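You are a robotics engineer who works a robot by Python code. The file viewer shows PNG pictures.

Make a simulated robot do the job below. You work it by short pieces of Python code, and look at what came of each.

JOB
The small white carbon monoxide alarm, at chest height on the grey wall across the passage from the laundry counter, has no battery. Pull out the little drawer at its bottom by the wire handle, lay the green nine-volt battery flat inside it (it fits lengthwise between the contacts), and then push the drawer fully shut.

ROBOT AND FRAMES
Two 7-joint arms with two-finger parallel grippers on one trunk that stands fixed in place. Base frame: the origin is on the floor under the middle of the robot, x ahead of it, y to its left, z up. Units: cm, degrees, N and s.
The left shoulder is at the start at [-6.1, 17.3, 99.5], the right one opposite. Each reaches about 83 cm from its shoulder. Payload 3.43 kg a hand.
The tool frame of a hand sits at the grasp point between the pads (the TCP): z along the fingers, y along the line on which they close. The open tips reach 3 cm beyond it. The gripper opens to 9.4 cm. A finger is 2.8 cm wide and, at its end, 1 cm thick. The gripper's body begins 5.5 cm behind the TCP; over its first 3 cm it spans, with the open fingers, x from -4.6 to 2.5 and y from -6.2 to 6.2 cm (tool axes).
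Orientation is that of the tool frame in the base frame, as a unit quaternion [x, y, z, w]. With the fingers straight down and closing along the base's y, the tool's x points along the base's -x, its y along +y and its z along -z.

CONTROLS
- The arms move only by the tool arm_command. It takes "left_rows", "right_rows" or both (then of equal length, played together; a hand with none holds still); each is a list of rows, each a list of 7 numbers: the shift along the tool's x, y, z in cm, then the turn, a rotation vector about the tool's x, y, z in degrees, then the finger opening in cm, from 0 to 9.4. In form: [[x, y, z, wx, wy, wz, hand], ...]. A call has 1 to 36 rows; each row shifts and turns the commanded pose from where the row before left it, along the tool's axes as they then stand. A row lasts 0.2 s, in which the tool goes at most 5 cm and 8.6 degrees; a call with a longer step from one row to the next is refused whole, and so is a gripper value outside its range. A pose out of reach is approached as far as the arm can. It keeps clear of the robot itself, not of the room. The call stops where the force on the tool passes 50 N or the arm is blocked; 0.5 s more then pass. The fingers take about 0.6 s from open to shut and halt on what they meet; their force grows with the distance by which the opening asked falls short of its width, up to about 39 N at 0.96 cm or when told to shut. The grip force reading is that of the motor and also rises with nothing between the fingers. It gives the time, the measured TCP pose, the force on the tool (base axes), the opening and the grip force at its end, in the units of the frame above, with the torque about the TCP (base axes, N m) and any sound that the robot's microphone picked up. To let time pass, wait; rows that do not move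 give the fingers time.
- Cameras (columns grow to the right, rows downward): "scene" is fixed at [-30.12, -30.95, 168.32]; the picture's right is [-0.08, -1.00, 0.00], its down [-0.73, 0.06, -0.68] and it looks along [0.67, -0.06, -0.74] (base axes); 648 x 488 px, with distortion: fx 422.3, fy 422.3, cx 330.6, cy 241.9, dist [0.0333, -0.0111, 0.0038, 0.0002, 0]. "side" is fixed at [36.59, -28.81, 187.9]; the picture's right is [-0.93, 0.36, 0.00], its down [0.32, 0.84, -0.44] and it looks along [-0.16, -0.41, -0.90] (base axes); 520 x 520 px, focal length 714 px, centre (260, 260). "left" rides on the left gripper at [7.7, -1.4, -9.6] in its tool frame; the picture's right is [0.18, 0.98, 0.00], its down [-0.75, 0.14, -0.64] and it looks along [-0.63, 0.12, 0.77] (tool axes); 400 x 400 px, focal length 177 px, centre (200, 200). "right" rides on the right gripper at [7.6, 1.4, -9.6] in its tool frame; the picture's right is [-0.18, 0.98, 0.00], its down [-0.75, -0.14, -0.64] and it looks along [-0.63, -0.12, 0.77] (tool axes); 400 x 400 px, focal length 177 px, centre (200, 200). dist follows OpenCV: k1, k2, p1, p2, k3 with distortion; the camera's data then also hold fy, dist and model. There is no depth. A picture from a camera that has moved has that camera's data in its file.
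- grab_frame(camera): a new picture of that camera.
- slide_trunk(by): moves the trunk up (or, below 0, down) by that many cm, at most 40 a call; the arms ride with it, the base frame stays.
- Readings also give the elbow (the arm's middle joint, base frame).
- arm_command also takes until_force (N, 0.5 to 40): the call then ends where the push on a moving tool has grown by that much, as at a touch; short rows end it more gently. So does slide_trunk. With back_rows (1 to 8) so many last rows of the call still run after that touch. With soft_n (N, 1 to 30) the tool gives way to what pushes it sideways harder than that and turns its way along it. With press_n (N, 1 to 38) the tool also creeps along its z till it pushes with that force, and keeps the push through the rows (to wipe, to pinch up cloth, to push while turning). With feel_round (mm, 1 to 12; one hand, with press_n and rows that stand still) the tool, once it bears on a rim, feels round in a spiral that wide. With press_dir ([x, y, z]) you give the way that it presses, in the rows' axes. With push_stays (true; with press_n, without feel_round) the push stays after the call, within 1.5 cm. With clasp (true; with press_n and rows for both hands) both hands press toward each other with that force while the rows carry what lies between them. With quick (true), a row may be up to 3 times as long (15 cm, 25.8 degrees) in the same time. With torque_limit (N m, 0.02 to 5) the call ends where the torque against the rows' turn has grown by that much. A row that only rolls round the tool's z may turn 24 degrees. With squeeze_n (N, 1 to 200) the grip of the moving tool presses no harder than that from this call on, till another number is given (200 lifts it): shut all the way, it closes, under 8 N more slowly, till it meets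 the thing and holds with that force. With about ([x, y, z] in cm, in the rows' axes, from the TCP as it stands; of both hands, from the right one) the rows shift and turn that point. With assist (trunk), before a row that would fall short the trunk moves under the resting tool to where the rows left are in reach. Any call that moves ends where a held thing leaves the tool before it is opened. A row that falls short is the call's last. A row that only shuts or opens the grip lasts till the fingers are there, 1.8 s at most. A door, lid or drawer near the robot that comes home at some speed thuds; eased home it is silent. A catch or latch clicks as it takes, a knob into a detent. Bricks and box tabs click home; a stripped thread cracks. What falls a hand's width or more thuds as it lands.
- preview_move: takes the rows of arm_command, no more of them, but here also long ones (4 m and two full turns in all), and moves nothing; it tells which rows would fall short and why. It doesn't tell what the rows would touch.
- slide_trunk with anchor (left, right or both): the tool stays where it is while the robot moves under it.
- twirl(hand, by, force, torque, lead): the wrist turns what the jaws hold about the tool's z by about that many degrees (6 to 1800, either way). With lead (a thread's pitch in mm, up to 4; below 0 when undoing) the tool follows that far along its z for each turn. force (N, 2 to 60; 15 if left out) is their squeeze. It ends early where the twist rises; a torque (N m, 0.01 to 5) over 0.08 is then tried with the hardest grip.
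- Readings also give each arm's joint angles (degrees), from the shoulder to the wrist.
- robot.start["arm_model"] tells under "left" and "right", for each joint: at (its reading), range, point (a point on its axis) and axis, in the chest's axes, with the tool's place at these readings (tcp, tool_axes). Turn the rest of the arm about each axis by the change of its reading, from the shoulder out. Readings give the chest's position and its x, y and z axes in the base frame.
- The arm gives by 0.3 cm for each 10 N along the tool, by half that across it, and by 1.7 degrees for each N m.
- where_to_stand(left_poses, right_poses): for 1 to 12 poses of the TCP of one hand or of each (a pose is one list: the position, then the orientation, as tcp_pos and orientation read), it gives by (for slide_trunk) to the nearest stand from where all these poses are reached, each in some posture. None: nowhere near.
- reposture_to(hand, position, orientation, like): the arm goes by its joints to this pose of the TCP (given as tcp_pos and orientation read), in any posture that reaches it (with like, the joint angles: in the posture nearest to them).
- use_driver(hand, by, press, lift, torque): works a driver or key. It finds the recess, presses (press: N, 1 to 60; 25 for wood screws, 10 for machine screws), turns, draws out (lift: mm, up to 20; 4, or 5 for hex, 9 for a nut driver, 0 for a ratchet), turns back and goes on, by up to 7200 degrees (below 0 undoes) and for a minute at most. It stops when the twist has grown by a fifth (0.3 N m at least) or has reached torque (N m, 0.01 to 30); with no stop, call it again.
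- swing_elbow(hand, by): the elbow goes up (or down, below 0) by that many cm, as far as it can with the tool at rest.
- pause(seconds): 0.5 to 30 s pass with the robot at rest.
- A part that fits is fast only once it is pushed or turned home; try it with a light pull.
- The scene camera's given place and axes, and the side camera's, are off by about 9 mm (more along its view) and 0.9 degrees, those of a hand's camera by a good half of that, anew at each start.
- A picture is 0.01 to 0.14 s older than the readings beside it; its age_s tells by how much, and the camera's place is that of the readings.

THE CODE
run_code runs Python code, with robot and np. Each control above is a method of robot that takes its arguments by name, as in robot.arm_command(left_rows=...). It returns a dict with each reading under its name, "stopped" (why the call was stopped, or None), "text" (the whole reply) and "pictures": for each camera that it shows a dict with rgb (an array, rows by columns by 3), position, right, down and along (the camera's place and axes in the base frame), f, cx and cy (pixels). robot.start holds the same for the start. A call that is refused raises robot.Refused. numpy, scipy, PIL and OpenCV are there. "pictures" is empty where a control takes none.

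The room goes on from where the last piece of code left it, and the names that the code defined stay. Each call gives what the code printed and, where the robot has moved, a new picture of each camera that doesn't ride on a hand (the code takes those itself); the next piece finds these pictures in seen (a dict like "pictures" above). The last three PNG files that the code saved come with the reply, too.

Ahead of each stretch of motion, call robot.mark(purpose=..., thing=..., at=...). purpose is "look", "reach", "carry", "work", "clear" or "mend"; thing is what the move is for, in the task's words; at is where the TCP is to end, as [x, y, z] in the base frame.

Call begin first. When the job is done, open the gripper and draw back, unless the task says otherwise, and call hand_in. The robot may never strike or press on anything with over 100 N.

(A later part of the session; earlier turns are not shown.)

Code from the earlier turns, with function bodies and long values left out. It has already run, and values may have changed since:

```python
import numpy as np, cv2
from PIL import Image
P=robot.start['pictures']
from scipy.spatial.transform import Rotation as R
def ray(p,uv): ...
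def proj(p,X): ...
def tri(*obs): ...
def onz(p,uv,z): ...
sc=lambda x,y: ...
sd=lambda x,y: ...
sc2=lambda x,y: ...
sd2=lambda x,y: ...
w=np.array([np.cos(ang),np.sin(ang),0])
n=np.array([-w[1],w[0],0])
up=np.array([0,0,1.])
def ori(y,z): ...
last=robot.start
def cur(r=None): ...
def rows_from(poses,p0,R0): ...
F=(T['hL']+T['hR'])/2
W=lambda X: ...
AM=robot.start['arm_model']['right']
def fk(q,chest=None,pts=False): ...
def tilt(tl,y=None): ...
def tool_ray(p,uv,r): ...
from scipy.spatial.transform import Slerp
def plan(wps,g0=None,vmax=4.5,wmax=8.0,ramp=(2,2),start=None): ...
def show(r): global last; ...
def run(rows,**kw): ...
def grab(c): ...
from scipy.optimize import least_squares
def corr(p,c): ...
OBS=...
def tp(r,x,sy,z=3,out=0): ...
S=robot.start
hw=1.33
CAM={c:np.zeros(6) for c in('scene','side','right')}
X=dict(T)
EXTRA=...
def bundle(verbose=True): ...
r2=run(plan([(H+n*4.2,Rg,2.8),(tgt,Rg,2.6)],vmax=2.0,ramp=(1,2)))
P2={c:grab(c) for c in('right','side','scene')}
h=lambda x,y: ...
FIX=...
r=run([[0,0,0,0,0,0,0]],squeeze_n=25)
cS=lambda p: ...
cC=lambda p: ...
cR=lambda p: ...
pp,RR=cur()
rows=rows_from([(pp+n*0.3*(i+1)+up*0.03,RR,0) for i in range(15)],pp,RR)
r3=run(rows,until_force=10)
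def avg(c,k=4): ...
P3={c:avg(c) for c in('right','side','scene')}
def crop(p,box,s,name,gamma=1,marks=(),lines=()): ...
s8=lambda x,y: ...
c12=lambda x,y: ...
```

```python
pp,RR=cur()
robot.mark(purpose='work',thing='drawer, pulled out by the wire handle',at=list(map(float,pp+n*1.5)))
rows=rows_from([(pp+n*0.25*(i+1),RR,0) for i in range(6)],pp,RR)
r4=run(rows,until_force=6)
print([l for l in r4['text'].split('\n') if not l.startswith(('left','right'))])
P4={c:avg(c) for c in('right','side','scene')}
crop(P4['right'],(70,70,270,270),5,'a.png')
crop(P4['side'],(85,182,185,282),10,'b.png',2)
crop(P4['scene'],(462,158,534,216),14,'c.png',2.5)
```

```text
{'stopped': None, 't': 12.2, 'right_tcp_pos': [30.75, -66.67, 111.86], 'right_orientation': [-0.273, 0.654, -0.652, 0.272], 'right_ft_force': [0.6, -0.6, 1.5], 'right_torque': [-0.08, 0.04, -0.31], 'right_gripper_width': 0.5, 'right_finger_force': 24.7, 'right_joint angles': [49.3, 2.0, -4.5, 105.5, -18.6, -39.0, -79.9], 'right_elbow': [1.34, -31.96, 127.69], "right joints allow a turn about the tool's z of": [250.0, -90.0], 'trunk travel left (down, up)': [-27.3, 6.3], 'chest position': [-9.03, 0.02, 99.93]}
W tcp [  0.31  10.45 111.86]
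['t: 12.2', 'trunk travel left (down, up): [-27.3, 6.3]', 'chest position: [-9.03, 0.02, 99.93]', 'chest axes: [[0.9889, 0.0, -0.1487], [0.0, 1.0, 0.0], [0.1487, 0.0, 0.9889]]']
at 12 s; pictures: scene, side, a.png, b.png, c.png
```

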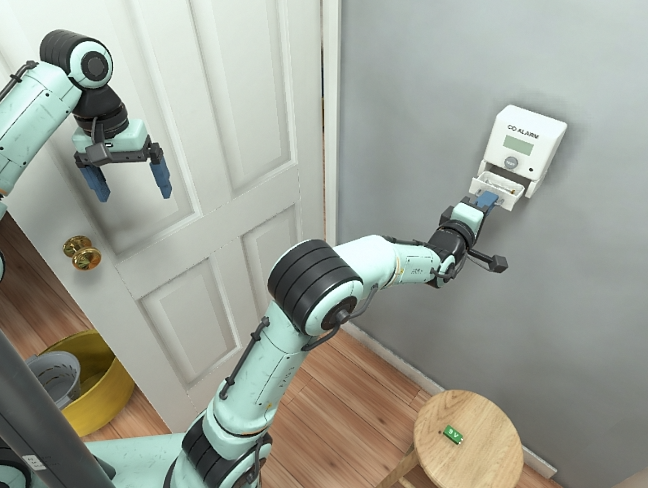

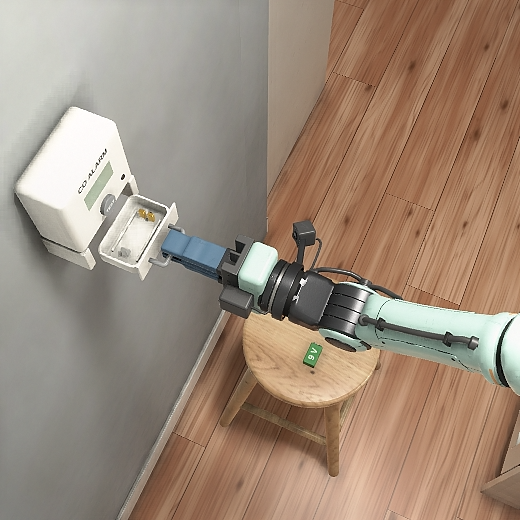

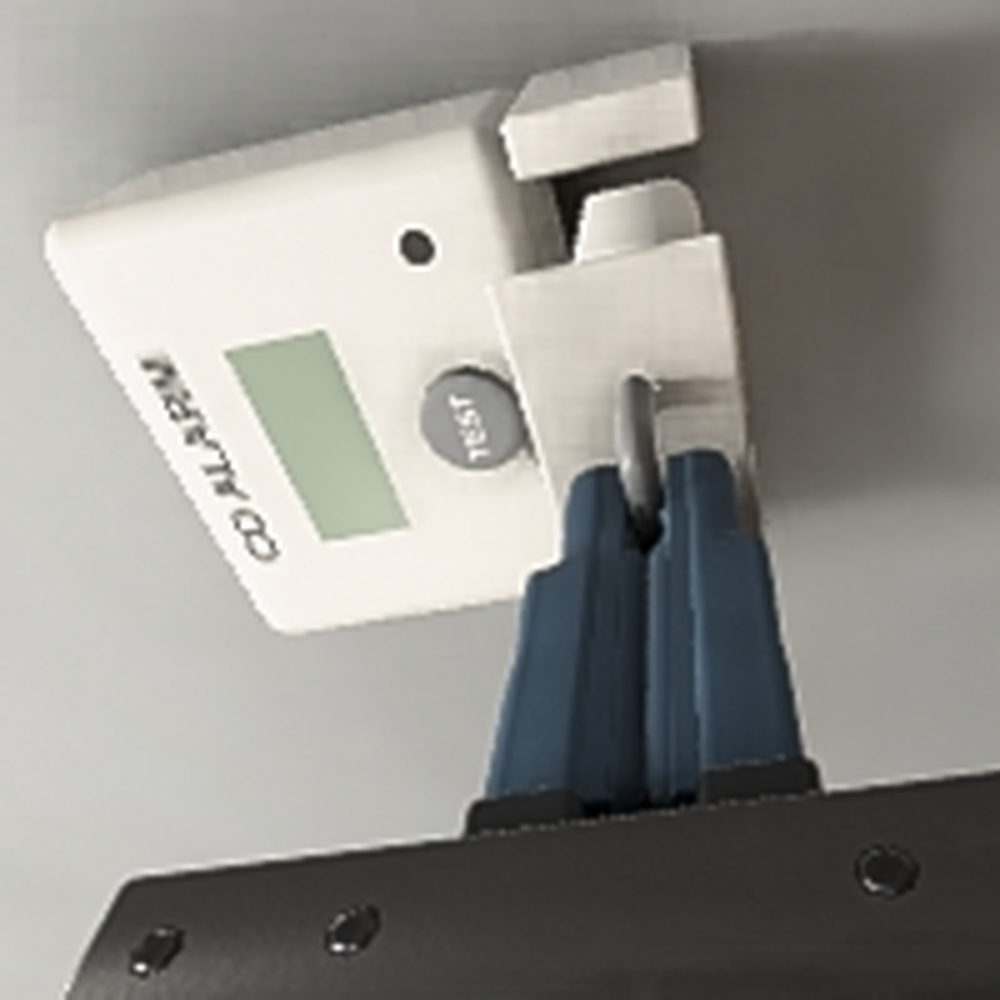

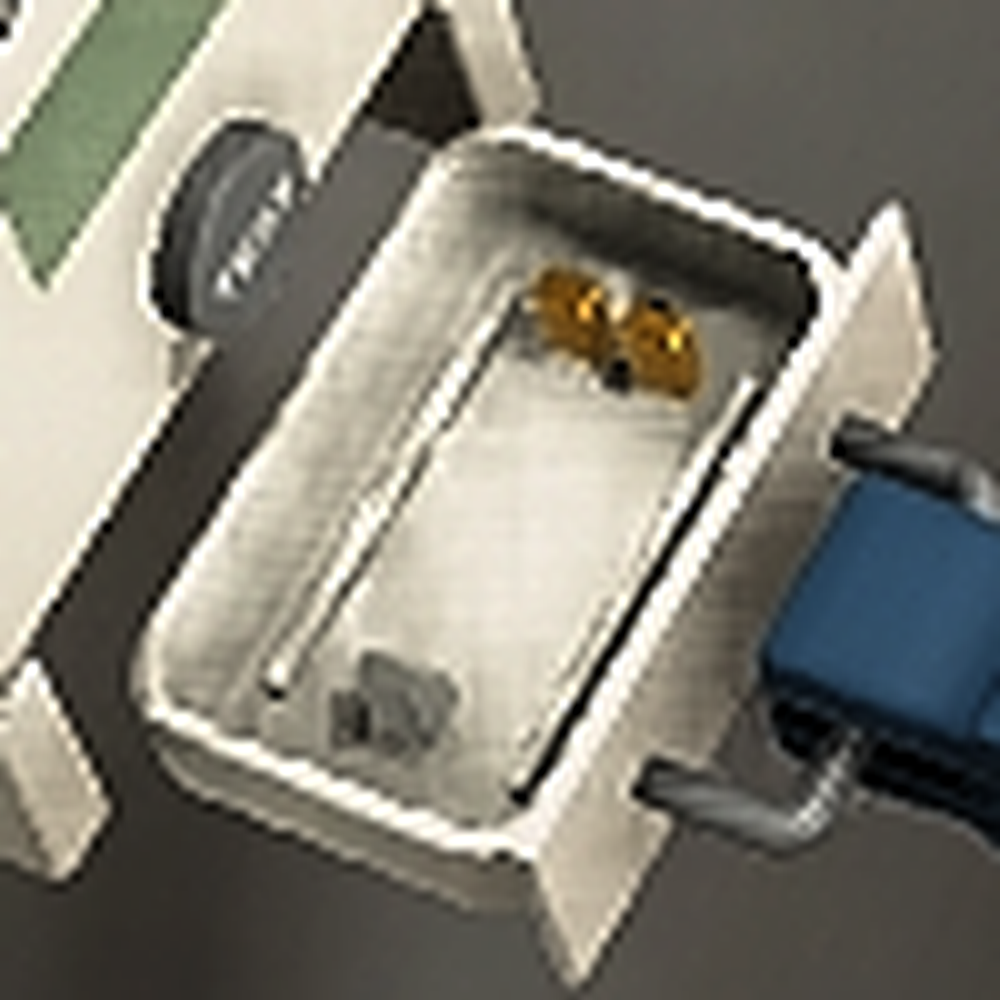

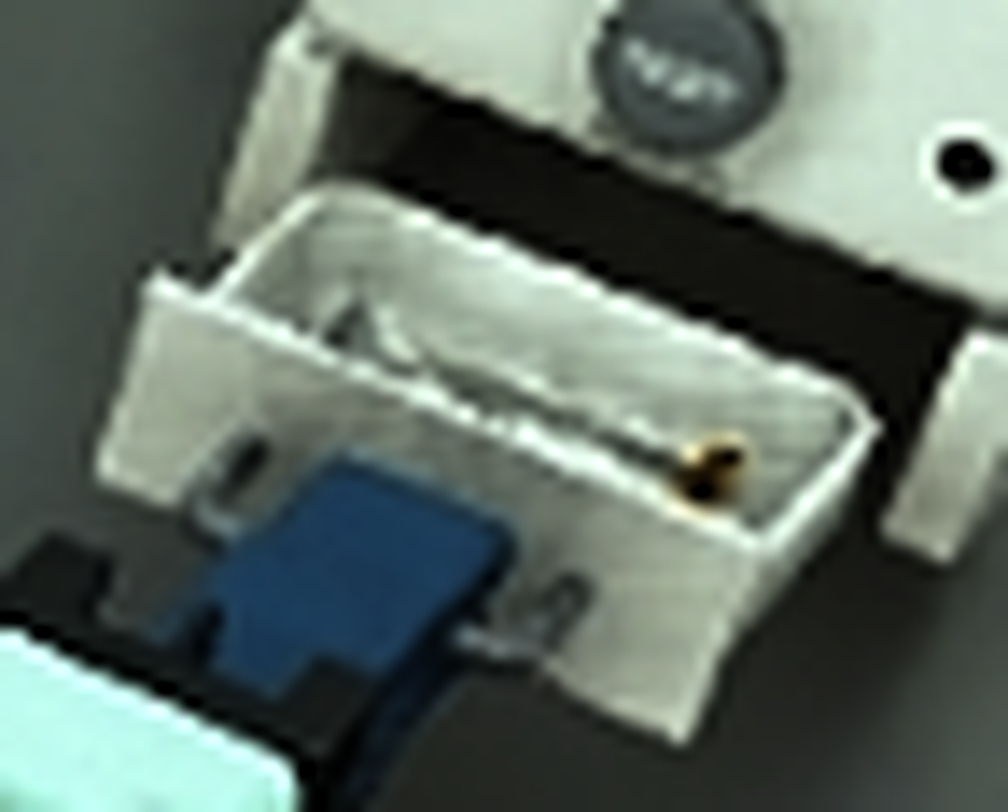

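```python
s10=lambda x,y:(85+x/10,182+y/10); c14=lambda x,y:(462+x/14,158+y/14)
for k,a,b in [('TL',(147,280),(533,860)),('TR',(762,548),(897,207)),('BL',(97,475),(577,990)),('BR',(685,745),(937,355)),('ribL',(362,302),(272,680)),('gold',(722,445),(548,272)),('rimBL',(325,190),(143,690)),('rimBR',(862,405),(480,135))]:
    Y,e=tri((cC(P4['scene']),c14(*a)),(cS(P4['side']),s10(*b)));print(k,W(Y),e)
for k,uv,zs in [('rimL',(330,787),(112.6,112.9)),('rimR',(660,188),(112.6,112.9)),('rimB',(290,395),(112.6,112.9)),('rib1L',(274,675),(111,111.3)),('rib1R',(515,285),(111,111.3)),('rib2L',(515,783),(111,111.3)),('rib2R',(750,380),(111,111.3)),
 ('gold1 top',(570,275),(111.6,111.9)),('gold2 top',(660,310),(111.6,111.9)),('gold1 bot',(580,358),(110.5,110.8)),('gold2 bot',(665,395),(110.5,110.8)),('spr a',(362,650),(110.5,111.2,111.9)),('spr b',(458,680),(110.5,111.2,111.9)),('spr c',(420,755),(110.5,111.2,111.9)),('spr d',(345,725),(110.5,111.2,111.9))]:
    print(k,*[W(onz(cS(P4['side']),s10(*uv),z)) for z in zs])
U=lambda a,b,z:np.array([*(F+w*a+n*b)[:2],z])
lim=np.array(AM['range'])
def ik(p,Rr,q0,chest=None,j3=None):
    def f(q):
        pp,RR=fk(q,chest);return np.r_[pp-p,(RR.inv()*Rr).as_rotvec(degrees=True)*.3,(q-q0)*1e-4,0 if j3 is None else (q[2]-j3)*.1]
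    o=least_squares(f,np.array(q0,float));return o.x,np.linalg.norm(o.fun[:6])
def chest_at(dz): return {'chest axes':S['chest axes'],'chest position':np.array(S['chest position'])+[0,0,dz]}
def tcp_from_corner(c,Rr):
    x=Rr.apply([1,0,0]);s=1 if x[2]<0 else -1
    return c-Rr.apply([1.4*s,0,3])
B=np.mean([X[k] for k in('b1','b2','b3','b4')],0)
for nm,c,dz in(('drawer',U(.57,3.5,112),6),('stool',B-up*1.4,-15)):
  for y in (w,-w):
    Rb=tilt(42,y)
    for j3 in (-60,-30,0,30,60):
        q,e=ik(tcp_from_corner(c,Rb),Rb,np.array([49,20,j3,60,0,20,-170 if y@w<0 else 0]),chest_at(dz),j3)
        print(nm,int(np.sign(y@w)),q.round(),round(e,2),fk(q,chest_at(dz),True)[2][3].round())
```

```text
TL [  5.34   6.48 113.76] [0.05 0.05]
TR [ -4.03   6.42 113.69] [0.07 0.07]
BL [  5.27   6.41 109.99] [0. 0.]
BR [ -4.1    6.54 110.04] [0.05 0.05]
ribL [  3.61   1.65 111.25] [0.03 0.03]
gold [ -2.26   2.41 112.05] [0.1 0.1]
rimBL [  4.82   0.84 112.36] [0.12 0.12]
rimBR [ -3.51   0.86 112.45] [0.03 0.03]
rimL [  5.02   3.45 112.6 ] [  5.12   3.56 112.9 ]
rimR [ -3.69   3.25 112.6 ] [ -3.55   3.36 112.9 ]
rimB [  0.64   0.53 112.6 ] [  0.77   0.66 112.9 ]
rib1L [  3.42   1.52 111.  ] [  3.53   1.64 111.3 ]
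rib1R [ -2.48   1.64 111.  ] [ -2.35   1.76 111.3 ]
rib2L [  3.52   4.82 111.  ] [  3.63   4.93 111.3 ]
rib2R [ -2.47   4.88 111.  ] [ -2.34   4.99 111.3 ]
gold1 top [ -2.62   2.43 111.6 ] [ -2.48   2.54 111.9 ]
gold2 top [ -2.63   3.65 111.6 ] [ -2.49   3.77 111.9 ]
gold1 bot [ -2.12   2.66 110.5 ] [ -1.99   2.77 110.8 ]
gold2 bot [ -2.08   3.85 110.5 ] [ -1.95   3.96 110.8 ]
spr a [  2.52   2.12 110.5 ] [  2.78   2.4  111.2 ] [  3.04   2.67 111.9 ]
spr b [  2.4    3.37 110.5 ] [  2.66   3.63 111.2 ] [  2.93   3.89 111.9 ]
spr c [  3.47   3.43 110.5 ] [  3.73   3.69 111.2 ] [  3.98   3.95 111.9 ]
spr d [  3.49   2.42 110.5 ] [  3.74   2.69 111.2 ] [  3.99   2.96 111.9 ]
drawer 1 [ 19.  28. -60.  49.  43.  54. -27.] 0.0 [ 12. -35. 126.]
drawer 1 [ 32.  22. -30.  49.  20.  49. -18.] 0.0 [  9. -36. 127.]
drawer 1 [48. 21.  0. 49. -1. 48. -9.] 0.0 [  7. -38. 127.]
drawer 1 [ 65.  22.  30.  49. -21.  49.   0.] 0.0 [  5. -39. 126.]
drawer 1 [ 78.  28.  60.  49. -45.  54.   9.] 0.0 [  3. -42. 125.]
drawer -1 [  19.   28.  -60.   49.   43.   54. -207.] 0.0 [ 12. -35. 126.]
drawer -1 [  32.   22.  -30.   49.   20.   49. -198.] 0.0 [  9. -36. 127.]
drawer -1 [  48.   21.    0.   49.   -1.   48. -189.] 0.0 [  7. -38. 127.]
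drawer -1 [  65.   22.   30.   49.  -21.   49. -180.] 0.0 [  5. -39. 126.]
drawer -1 [  78.   28.   60.   49.  -45.   54. -171.] 0.0 [  3. -42. 125.]
stool 1 [ 40.  69. -60. 101. -38. -68.  55.] 0.0 [ 16. -41.  83.]
stool 1 [ 58.  52. -30. 101. -47. -52.  34.] 0.0 [  8. -46.  90.]
stool 1 [ 80.  48.   0. 101. -48. -38.  16.] 0.0 [ -0. -48.  93.]
stool 1 [102.  52.  30. 101. -39. -25. -10.] 0.0 [ -9. -49.  92.]
stool 1 [120.  69.  60. 101.   9. -17. -80.] 0.0 [-19. -47.  86.]
stool -1 [  40.   69.  -60.  101.  -38.  -68. -125.] 0.0 [ 16. -41.  83.]
stool -1 [  58.   52.  -30.  101.  -47.  -52. -146.] 0.0 [  8. -46.  90.]
stool -1 [  80.   48.    0.  101.  -48.  -38. -164.] 0.0 [ -0. -48.  93.]
stool -1 [ 102.   52.   30.  101.  -39.  -25. -190.] 0.0 [ -9. -49.  92.]
stool -1 [ 220. -127.   60.  101.  183.   89. -244.] 0.0 [  9. -30.  58.]
at 12 s; pictures: none, as the robot has not moved
```

```python
bdir=(X['b1']+X['b2']-X['b3']-X['b4']);bdir[2]=0;bdir/=np.linalg.norm(bdir);print(B,W(B),np.degrees(np.arctan2(bdir[1],bdir[0])))
Rb=tilt(42,bdir)
pg=tcp_from_corner(B-up*1.4,Rb)
pre=pg+up*6+n*1.0
pp,RR=cur()
Rm=Slerp([0,1],R.concatenate([RR,Rb]))
wps=[(pp+n*5,RR,3.0),(U(-4,22,100),Rm(.25),4.5),(pre+up*9+n*1,Rm(.95),7.2),(pre,Rb,7.2)]
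rows=[[0,0,0,0,0,0,2.4]]+plan(wps,g0=2.4)
print(len(rows),robot.preview_move(right_rows=rows+rows_from([(pg-up*1,Rb,7.2)],pre,Rb))['text'])
for j3 in(-30,-10,10,30):
    q,e=ik(pg,Rb,np.array([70,60,j3,60,0,-50,0]),S,j3);print(q.round(),e,fk(q,S,True)[2][[3,5]].round())
```

```text
[  9.21 -67.45  47.05] [-15.39  25.21  47.05] 43.559085768532775
19 every row is in reach
[ 60.  79. -30.  76. -34. -50.  36.] 3.5709415244612673e-06 [[  8. -45.  90.]
 [ -1. -57.  64.]]
[ 72.  75. -10.  76. -40. -42.  21.] 4.2423048378728426e-06 [[  2. -48.  92.]
 [ -1. -57.  64.]]
[ 84.  75.  10.  76. -44. -33.   5.] 4.690022362813424e-06 [[ -3. -49.  93.]
 [ -1. -57.  64.]]
[ 96.  79.  30.  76. -42. -24. -16.] 4.0279094069085195e-06 [[ -9. -49.  92.]
 [ -1. -57.  64.]]
at 12 s; pictures: scene, side
```

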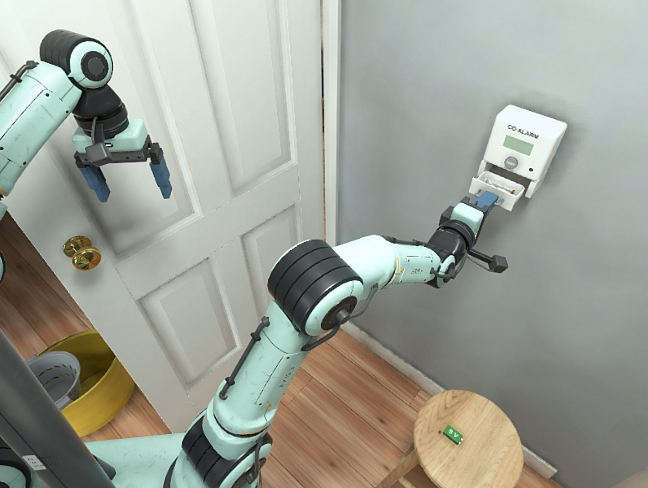

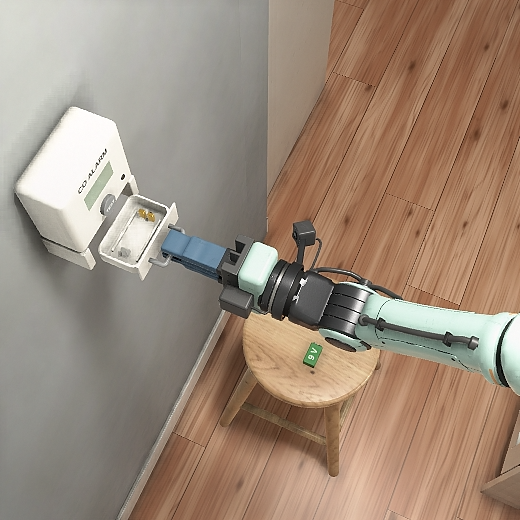

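```python
pp,RR=cur();p_open=pp.copy()
robot.mark(purpose='clear',thing='wire handle of the drawer',at=list(map(float,pp+n*4)))
run([[0,0,0,0,0,0,2.4]]+plan([(pp+n*4,RR,2.8)],g0=2.4,vmax=2.5,ramp=(1,0)))
pp,RR=cur()
wps=[(U(-3,21,103),Rm(.2),4.0),(pre+up*9+n*.5,Rm(.95),7.2),(pre,Rb,7.2)]
rows=plan(wps)
t=robot.preview_move(right_rows=rows)['text'];print(t)
assert t.startswith('every')
robot.mark(purpose='reach',thing='green nine-volt battery',at=list(map(float,pre)))
r5=run(rows)
P5={c:avg(c) for c in('right','side','scene')}
crop(P5['right'],(100,40,300,240),5,'a.png')
crop(P5['side'],(270,310,390,430),8,'b.png')
crop(P5['side'],(85,182,185,282),10,'c.png',2)
```

```text
{'stopped': None, 't': 13.9, 'right_tcp_pos': [27.91, -63.82, 111.74], 'right_orientation': [-0.273, 0.654, -0.652, 0.272], 'right_ft_force': [-0.5, 0.4, 0.7], 'right_torque': [-0.01, 0.02, 0.04], 'right_gripper_width': 2.82, 'right_finger_force': 0.2, 'right_joint angles': [49.6, -4.0, -5.3, 114.7, -19.0, -42.4, -80.4], 'right_elbow': [-1.32, -29.54, 129.2], "right joints allow a turn about the tool's z of": [250.0, -90.0], 'trunk travel left (down, up)': [-27.3, 6.3], 'chest position': [-9.03, 0.01, 99.93]}
W tcp [  0.34  14.47 111.74]
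every row is in reach
{'stopped': None, 't': 17.8, 'right_tcp_pos': [7.99, -66.06, 54.83], 'right_orientation': [0.366, 0.859, -0.14, 0.33], 'right_ft_force': [-0.7, -0.2, -0.5], 'right_torque': [0.0, 0.03, 0.0], 'right_gripper_width': 7.24, 'right_finger_force': 0.2, 'right_joint angles': [76.7, 63.1, -3.4, 90.0, -41.4, -41.9, 13.7], 'right_elbow': [0.73, -48.67, 99.02], "right joints allow a turn about the tool's z of": [330.0, -260.0], 'trunk travel left (down, up)': [-27.3, 6.3], 'chest position': [-9.07, 0.02, 99.85]}
W tcp [-15.26  27.05  54.83]
at 18 s; pictures: scene, side, a.png, b.png, c.png
```

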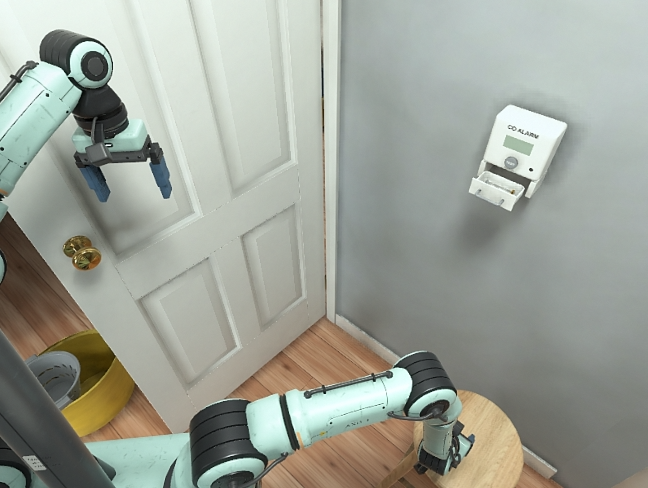

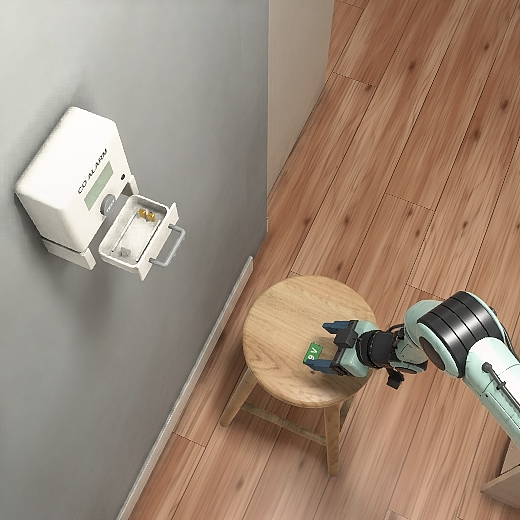

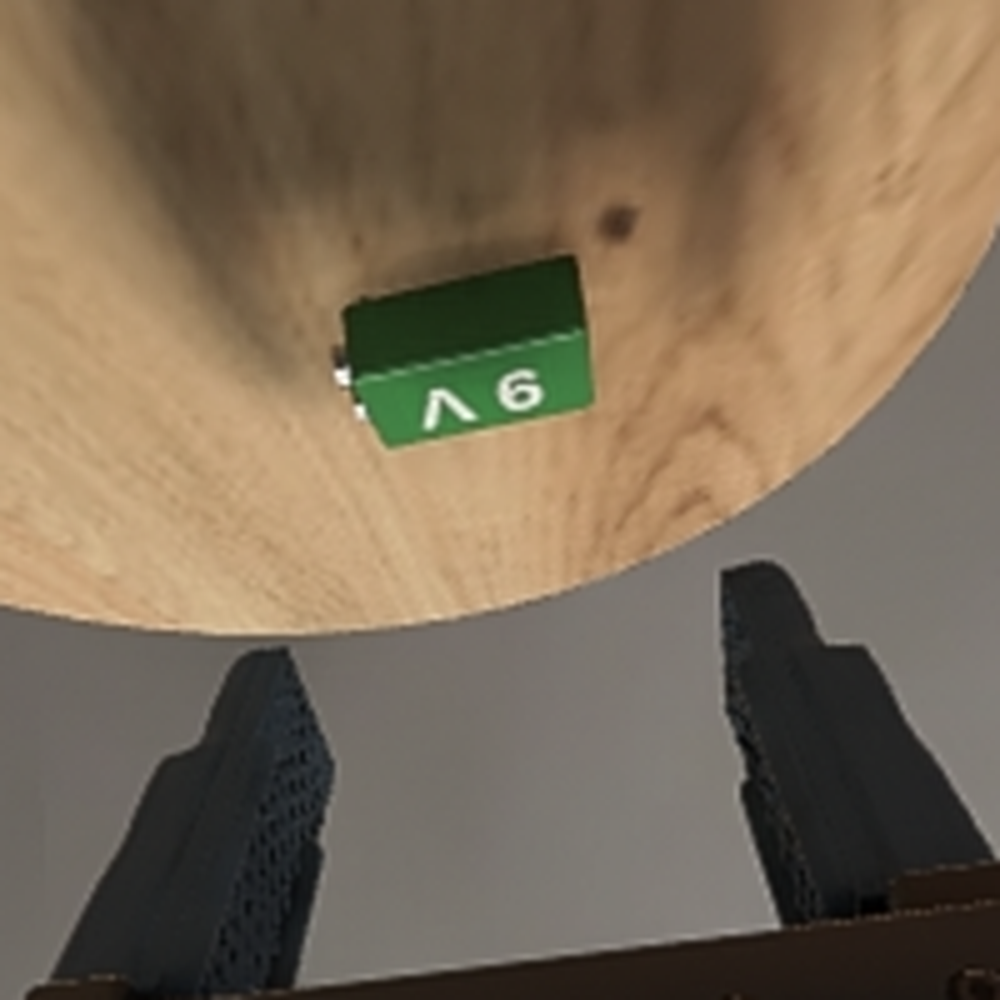

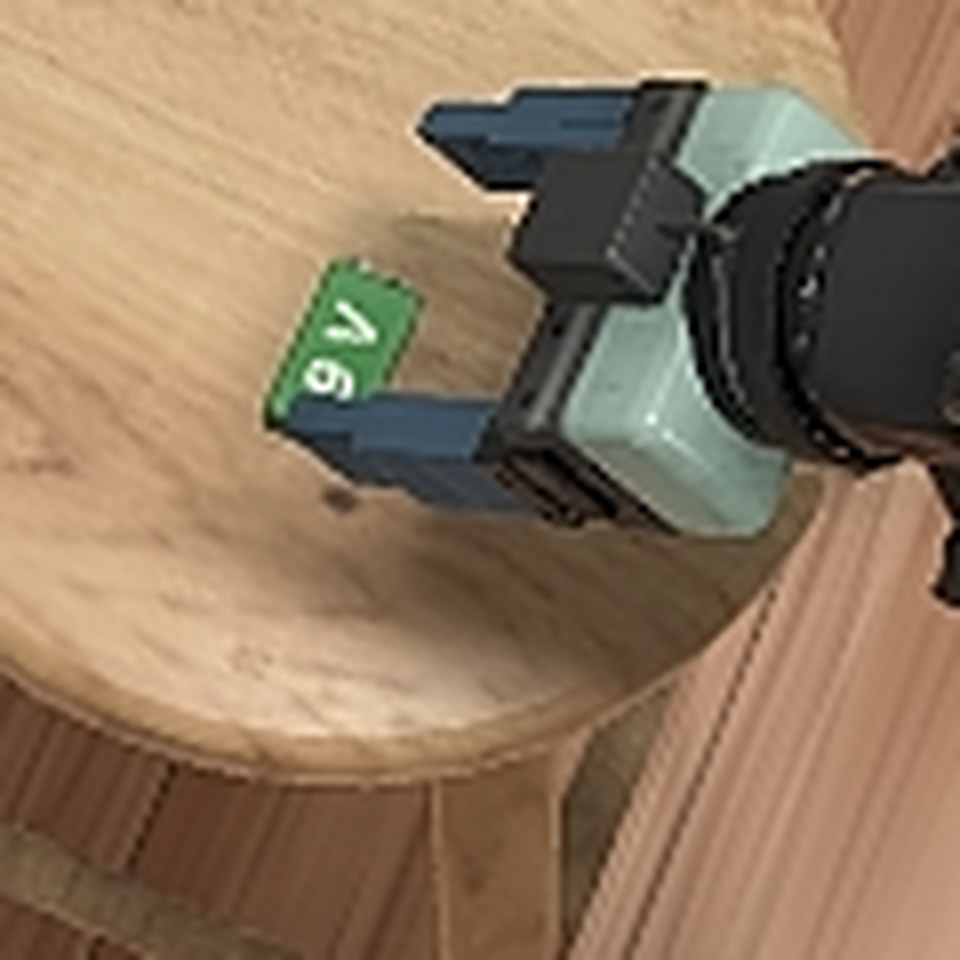

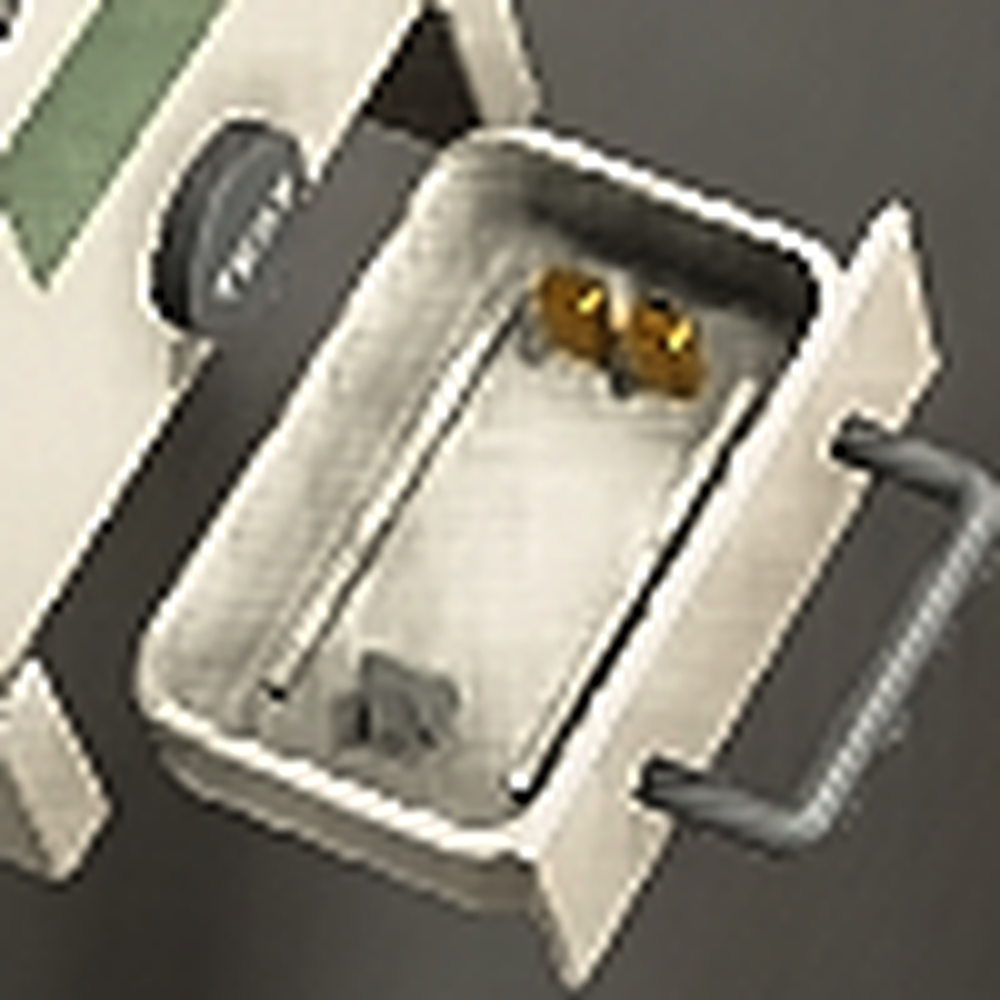

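```python
h=lambda x,y:(70+x/5,70+y/5)
for k,uv in {'lcdTL':(306,574),'lcdTR':(199,377),'lcdBR':(304,354),'lcdBL':(399,558),'led':(402,268),'BR':(692,91)}.items(): OBS.append((k,'right',P3['right'],h(*uv),.5))
for k,uv in {'lcdTL':(322,541),'lcdTR':(224,351),'lcdBR':(326,328),'lcdBL':(412,526),'led':(417,247),'BR':(690,79)}.items(): OBS.append((k,'right',P4['right'],h(*uv),.5))
h5=lambda x,y:(100+x/5,40+y/5)
for k,uv in {'b1':(595,406),'b2':(584,330),'b3':(355,379),'b4':(386,450),'knot':(619,223),'b2b':(577,252),'b3b':(341,308)}.items(): OBS.append((k,'right',P5['right'],h5(*uv),.5))
X['b2b']=X['b2']-up*1.7;X['b3b']=X['b3']-up*1.7
EXTRA.append(lambda X:np.r_[(X['b2b']-X['b2'])[:2],(X['b3b']-X['b3'])[:2],X['b2b'][2]-X['knot'][2],X['b3b'][2]-X['knot'][2],(X['b1']-X['b2']+X['b3']-X['b4'])[:2],(X['b1']-X['b2'])@(X['b3']-X['b2'])/4.5]/.03)
FIX+=[(tp(r5,hw,-1),'right',P5['right'],h5(287,646),1),(tp(r5,-hw,-1),'right',P5['right'],h5(336,768),1),(tp(r5,hw,1),'right',P5['right'],h5(722,570),1),(tp(r5,-hw,1),'right',P5['right'],h5(725,708),1),
(tp(r5,-hw,-1),'side',P5['side'],(270+415/8,310+130/8),.8),(tp(r5,hw,-1),'side',P5['side'],(270+484/8,310+190/8),.8)]
bundle()
B=np.mean([X[k] for k in('b1','b2','b3','b4')],0)
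bdir=(X['b1']+X['b2']-X['b3']-X['b4'])/2;print(np.linalg.norm(bdir),np.linalg.norm(X['b1']-X['b2']),X['b2'][2]-X['b2b'][2]);bdir[2]=0;bdir/=np.linalg.norm(bdir);print(B,W(B),np.degrees(np.arctan2(bdir[1],bdir[0])))
for Z,c,p,uv,s in FIX: print(c,proj(corr(p,CAM[c]),Z)[0]-uv)
crop(P5['right'],(155,75,235,145),12,'a.png',0.7,marks=proj(cR(P5['right']),[X[k] for k in('b1','b2','b3','b4','b2b','b3b','knot')]))
```

```text
{'scene': array([ 0.17, -0.17,  0.63,  0.79, -0.03,  0.1 ]), 'side': array([ 0.19, -0.27,  0.67, -0.4 , -0.1 , -0.2 ]), 'right': array([-0.11,  0.26, -0.97,  0.67, -0.46,  0.25])} rms 0.778964948906851
  big knot side [ 1.15 -0.04]
  big lcdTR right [-0.23  1.28]
  big led right [-0.26  1.25]
  big BR right [-0.67  1.13]
  big [ 34.1  -68.41 111.69] right [ 0.58 -2.12]
  big [ 36.17 -73.92 110.51] right [-2.91  1.19]
BL [ 42.41 -69.51 110.1 ] [  6.5    0.16 110.1 ]
BR [ 34.   -77.84 110.1 ] [ -5.34   0.28 110.1 ]
b1 [ 12.33 -67.34  46.66] [-13.12  23.07  46.66]
b2 [ 10.66 -65.6   46.66] [-13.06  25.48  46.66]
b2b [ 10.66 -65.6   45.09] [-13.05  25.48  45.09]
b3 [  7.46 -68.69  46.66] [-17.5   25.58  46.66]
b3b [  7.46 -68.7   45.1 ] [-17.52  25.57  45.1 ]
b4 [  9.13 -70.43  46.67] [-17.57  23.17  46.67]
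drBL [ 41.27 -70.13 110.03] [  5.25   0.53 110.03]
drBR [ 34.59 -76.74 110.04] [ -4.14   0.63 110.04]
drTL [ 41.32 -70.2  113.81] [  5.25   0.45 113.81]
drTR [ 34.79 -76.87 113.81] [ -4.1    0.4  113.81]
hL [ 39.63 -71.51 111.78] [  3.12   0.73 111.78]
hLo [ 38.19 -70.36 111.78] [  2.93   2.57 111.78]
hR [ 36.11 -75.12 111.78] [ -1.92   0.7  111.78]
hRo [ 34.72 -73.81 111.78] [ -1.96   2.61 111.78]
knot [ 10.98 -64.76  45.08] [-12.23  25.84  45.08]
lcdBL [ 40.09 -71.71 119.22] [  3.31   0.26 119.22]
lcdBR [ 36.21 -75.56 119.23] [ -2.16   0.31 119.23]
lcdTL [ 40.11 -71.69 121.75] [  3.33   0.26 121.75]
lcdTR [ 36.22 -75.51 121.75] [ -2.12   0.35 121.75]
led [ 35.36 -76.47 116.51] [ -3.41   0.27 116.51]
4.449382895701064 2.4110771007559815 1.5745319987034918
[  9.89 -68.02  46.66] [-15.31  24.33  46.66] 43.98116986917844
right [1.26 0.99]
right [0.66 0.72]
right [-0.14  0.77]
right [-0.2   0.22]
right [ 1.13 -1.08]
right [ 0.58 -2.12]
right [-1.1  -0.34]
side [0.33 0.06]
side [ 0.2  -0.87]
side [-0.16  1.17]
scene [-0.89  1.21]
scene [ 0.52 -0.14]
scene [0.32 0.8 ]
scene [ 0.73 -0.26]
scene [-0.7   0.24]
right [-0.78  0.91]
right [-2.91  1.19]
side [0.56 0.18]
scene [-0.8   0.73]
right [ 1.05 -0.77]
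right [ 0.64 -1.01]
right [-1.39 -0.58]
right [-0.76 -1.12]
side [-0.54  0.61]
side [-0.79  0.16]
at 18 s; pictures: a.png
```

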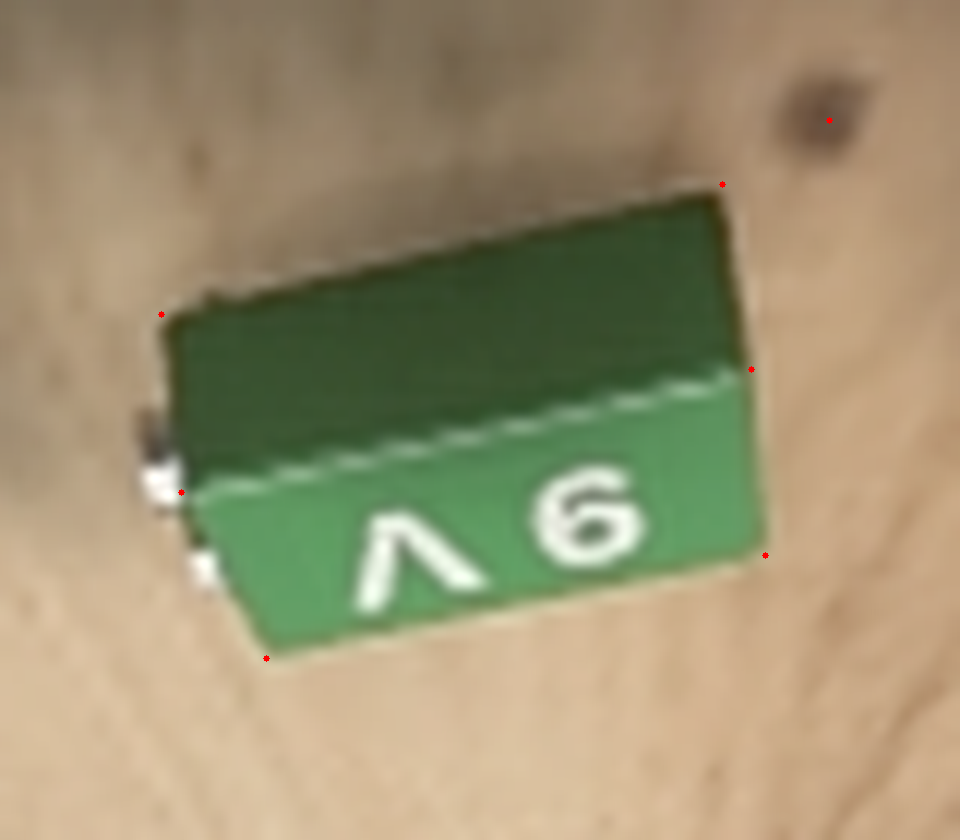

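```python
Rb=tilt(42,bdir)
c=B-bdir*0.13;c[2]=45.45
pg=tcp_from_corner(c,Rb);print(pg,W(pg))
robot.mark(purpose='reach',thing='green nine-volt battery',at=list(map(float,pg)))
r6=run(plan([(pg+up*2.5+n*.2,Rb,6.8),(pg,Rb,6.6)],vmax=1.6,ramp=(1,3)))
P6={c:avg(c) for c in('right','side')}
crop(P6['right'],(130,100,270,240),7,'a.png',0.7,marks=proj(cR(P6['right']),[X[k] for k in('b1','b2','b3','b4','b2b','b3b','knot')]))
crop(P6['side'],(280,320,360,400),12,'b.png')
```

```text
[  9.13 -67.41  48.62] [-15.42  25.3   48.62]
{'stopped': None, 't': 19.7, 'right_tcp_pos': [9.02, -67.44, 48.64], 'right_orientation': [0.366, 0.858, -0.14, 0.331], 'right_ft_force': [0.5, -0.4, 0.5], 'right_torque': [0.01, 0.0, 0.04], 'right_gripper_width': 6.68, 'right_finger_force': 0.0, 'right_joint angles': [76.2, 74.9, -2.3, 73.4, -43.3, -37.4, 17.1], 'right_elbow': [0.36, -48.36, 92.44], "right joints allow a turn about the tool's z of": [340.0, -260.0], 'trunk travel left (down, up)': [-27.3, 6.3], 'chest position': [-9.07, 0.02, 99.85]}
W tcp [-15.52  25.35  48.64]
at 20 s; pictures: scene, side, a.png, b.png
```

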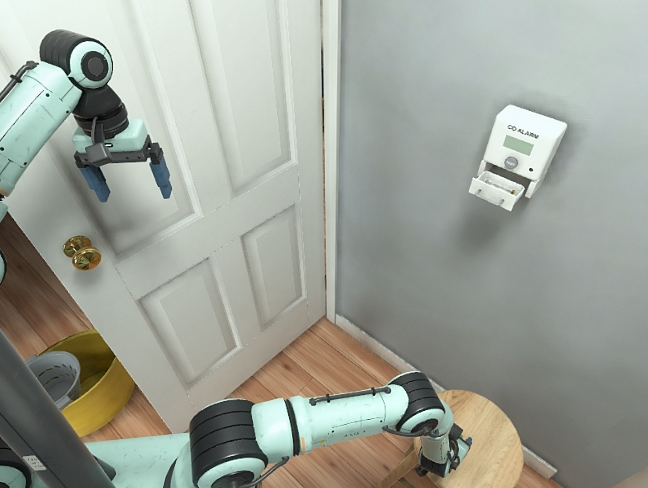

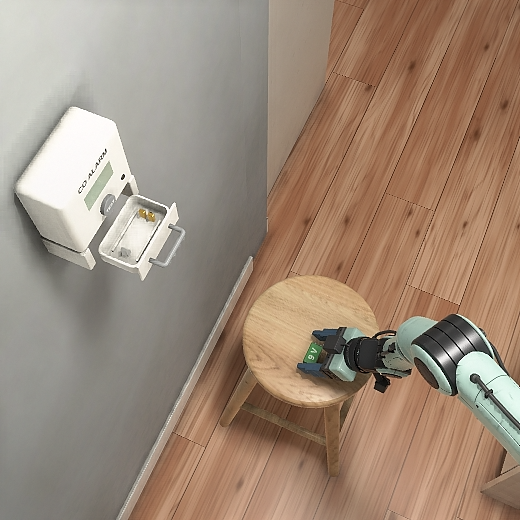

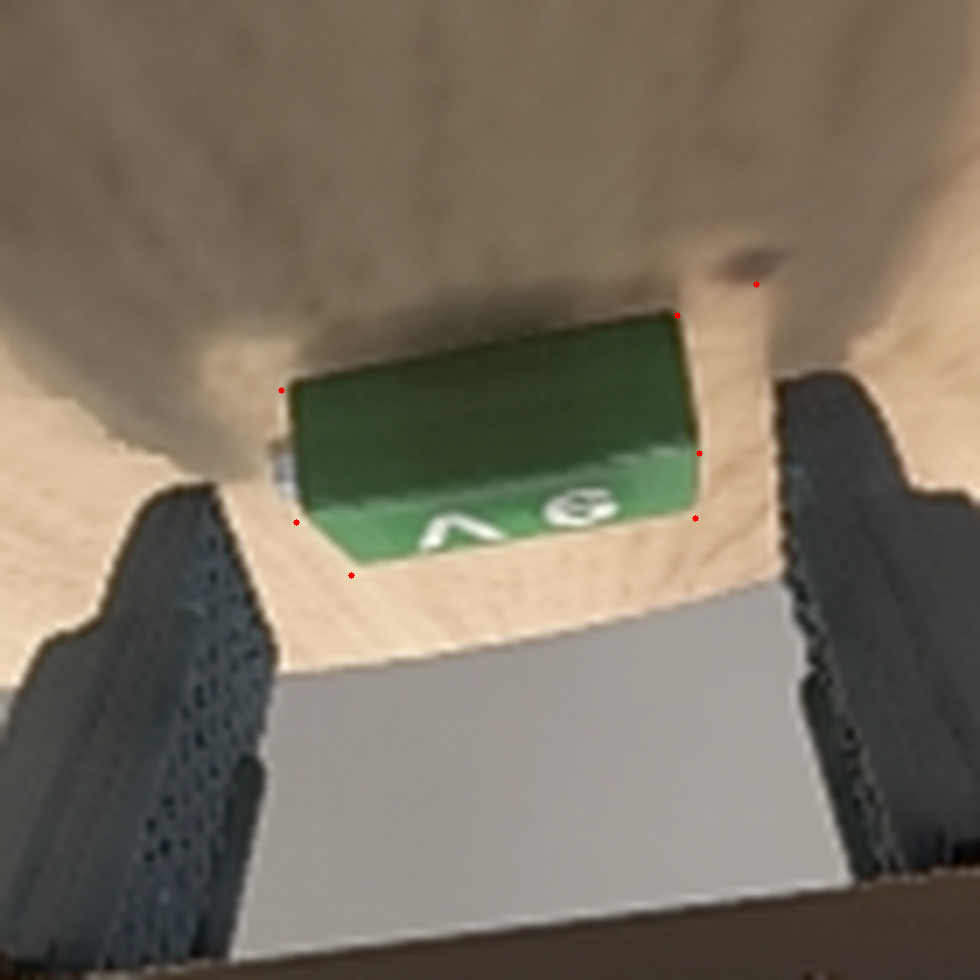

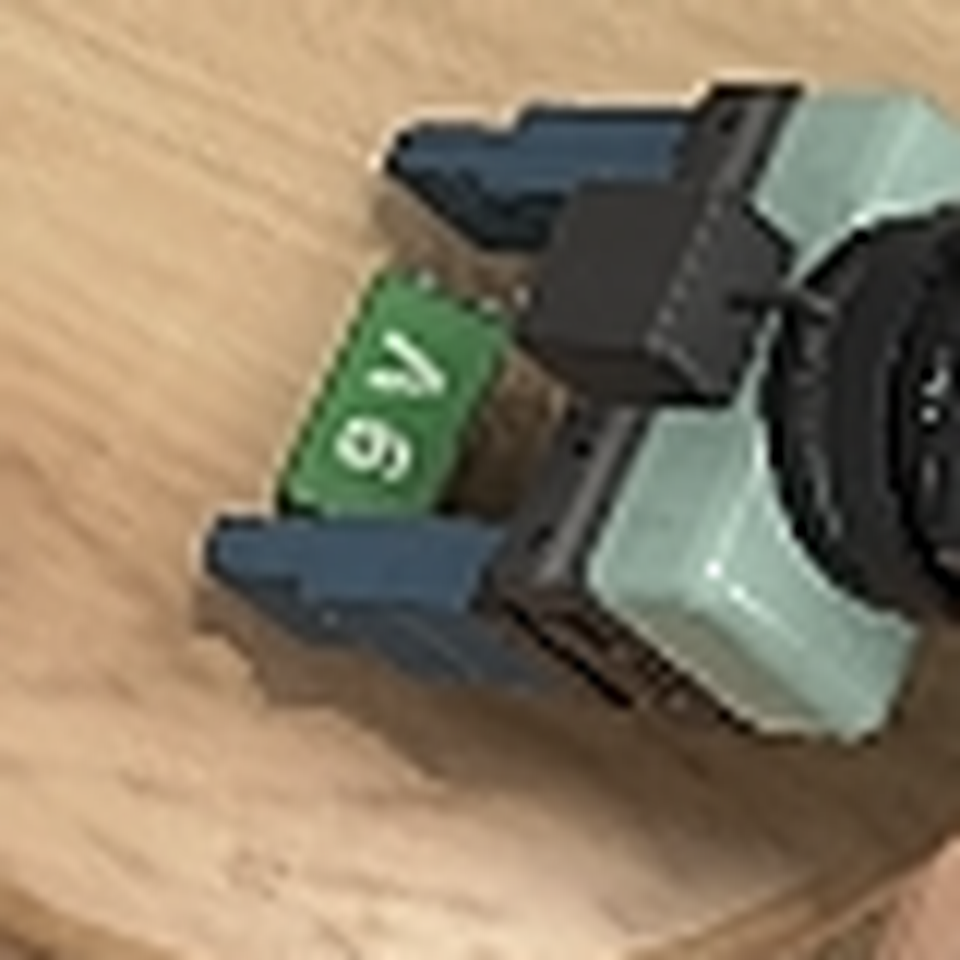

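```python
h7=lambda x,y:(130+x/7,100+y/7)
for k,uv in {'b1':(695,507),'b2':(701,441),'b3':(303,513),'b4':(358,564),'knot':(752,266),'b2b':(679,308),'b3b':(287,382)}.items(): OBS.append((k,'right',P6['right'],h7(*uv),.5))
FIX+=[(tp(r6,-hw,-1),'side',P6['side'],(280+382/12,320+168/12),.8),(tp(r6,hw,-1),'side',P6['side'],(280+490/12,320+252/12),.8)]
# the battery's edges are rounded: its seen lower corners need not lie at the stool's level
EXTRA[1]=lambda X:np.r_[(X['b2b']-X['b2'])[:2],(X['b3b']-X['b3'])[:2],X['b2b'][2]-X['b3b'][2],(X['b3b'][2]-X['knot'][2])*.3,(X['b1']-X['b2']+X['b3']-X['b4'])[:2],(X['b1']-X['b2'])@(X['b3']-X['b2'])/4.5]/.03
bundle()
pp,RR=cur();B=np.mean([X[k] for k in('b1','b2','b3','b4')],0);cn=pp+RR.apply([1.4,0,3])
print('corner',W(cn),'battery',W(B))
if abs((cn-B)@n)<0.3 and B[2]-cn[2]>0.95:
    robot.mark(purpose='reach',thing='green nine-volt battery',at=last['right_tcp_pos'])
    r7=run([[0,0,0,0,0,0,0]],squeeze_n=15)
    P7={c:avg(c) for c in('right','side')}
    crop(P7['right'],(130,100,270,240),7,'a.png',0.7,marks=proj(cR(P7['right']),[X[k] for k in('b1','b2','b3','b4','b2b','b3b','knot')]))
    crop(P7['side'],(280,320,360,400),12,'b.png')
```

```text
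{'scene': array([ 0.14, -0.08,  0.75,  0.85,  0.02,  0.1 ]), 'side': array([ 0.41, -0.13,  0.6 , -0.33, -0.23, -0.03]), 'right': array([-0.13,  0.27, -1.06,  0.67, -0.41,  0.33])} rms 0.7814832049823767
  big knot right [-0.58  1.33]
  big b4 right [-0.61  1.5 ]
  big lcdTR right [-0.16  1.27]
  big led right [-0.18  1.21]
  big BR right [-0.66  1.09]
  big [ 34.1  -68.41 111.69] right [ 0.75 -2.21]
  big [ 36.17 -73.92 110.51] right [-2.88  1.23]
BL [ 42.42 -69.53 110.1 ] [  6.49   0.15 110.1 ]
BR [ 33.98 -77.87 110.1 ] [ -5.37   0.28 110.1 ]
b1 [ 12.49 -67.45  46.49] [-13.09  22.88  46.49]
b2 [ 10.8  -65.7   46.49] [-13.03  25.31  46.49]
b2b [ 10.81 -65.7   44.92] [-13.02  25.31  44.92]
b3 [  7.58 -68.81  46.49] [-17.51  25.41  46.49]
b3b [  7.57 -68.83  44.92] [-17.52  25.4   44.92]
b4 [  9.26 -70.57  46.5 ] [-17.57  22.98  46.5 ]
drBL [ 41.28 -70.16 110.03] [  5.24   0.51 110.03]
drBR [ 34.58 -76.76 110.03] [ -4.17   0.63 110.03]
drTL [ 41.31 -70.21 113.82] [  5.23   0.45 113.82]
drTR [ 34.76 -76.88 113.82] [ -4.12   0.42 113.82]
hL [ 39.62 -71.52 111.79] [  3.1    0.73 111.79]
hLo [ 38.18 -70.35 111.79] [  2.92   2.58 111.79]
hR [ 36.09 -75.13 111.78] [ -1.94   0.7  111.78]
hRo [ 34.7  -73.82 111.79] [ -1.98   2.61 111.79]
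knot [ 11.22 -64.94  44.75] [-12.19  25.55  44.75]
lcdBL [ 40.06 -71.71 119.24] [  3.29   0.29 119.24]
lcdBR [ 36.17 -75.56 119.24] [ -2.19   0.34 119.24]
lcdTL [ 40.07 -71.69 121.76] [  3.3    0.29 121.76]
lcdTR [ 36.17 -75.51 121.76] [ -2.15   0.38 121.76]
led [ 35.33 -76.48 116.52] [ -3.44   0.29 116.52]
corner [-15.54  24.38  45.48] battery [-15.3   24.14  46.49]
{'stopped': None, 't': 21.1, 'right_tcp_pos': [9.01, -67.44, 48.63], 'right_orientation': [0.366, 0.858, -0.14, 0.331], 'right_ft_force': [-1.7, -0.2, 0.8], 'right_mean force': [-0.02, -0.11, 0.02], 'right_torque': [-0.02, 0.0, 0.0], 'right_gripper_width': 4.85, 'right_finger_force': 15.6, 'right_joint angles': [76.2, 75.0, -2.4, 73.4, -43.3, -37.4, 17.2], 'right_elbow': [0.36, -48.36, 92.44], "right joints allow a turn about the tool's z of": [340.0, -260.0], 'trunk travel left (down, up)': [-27.3, 6.3], 'chest position': [-9.07, 0.02, 99.85]}
W tcp [-15.52  25.36  48.63]
at 21 s; pictures: scene, side, a.png, b.png
```

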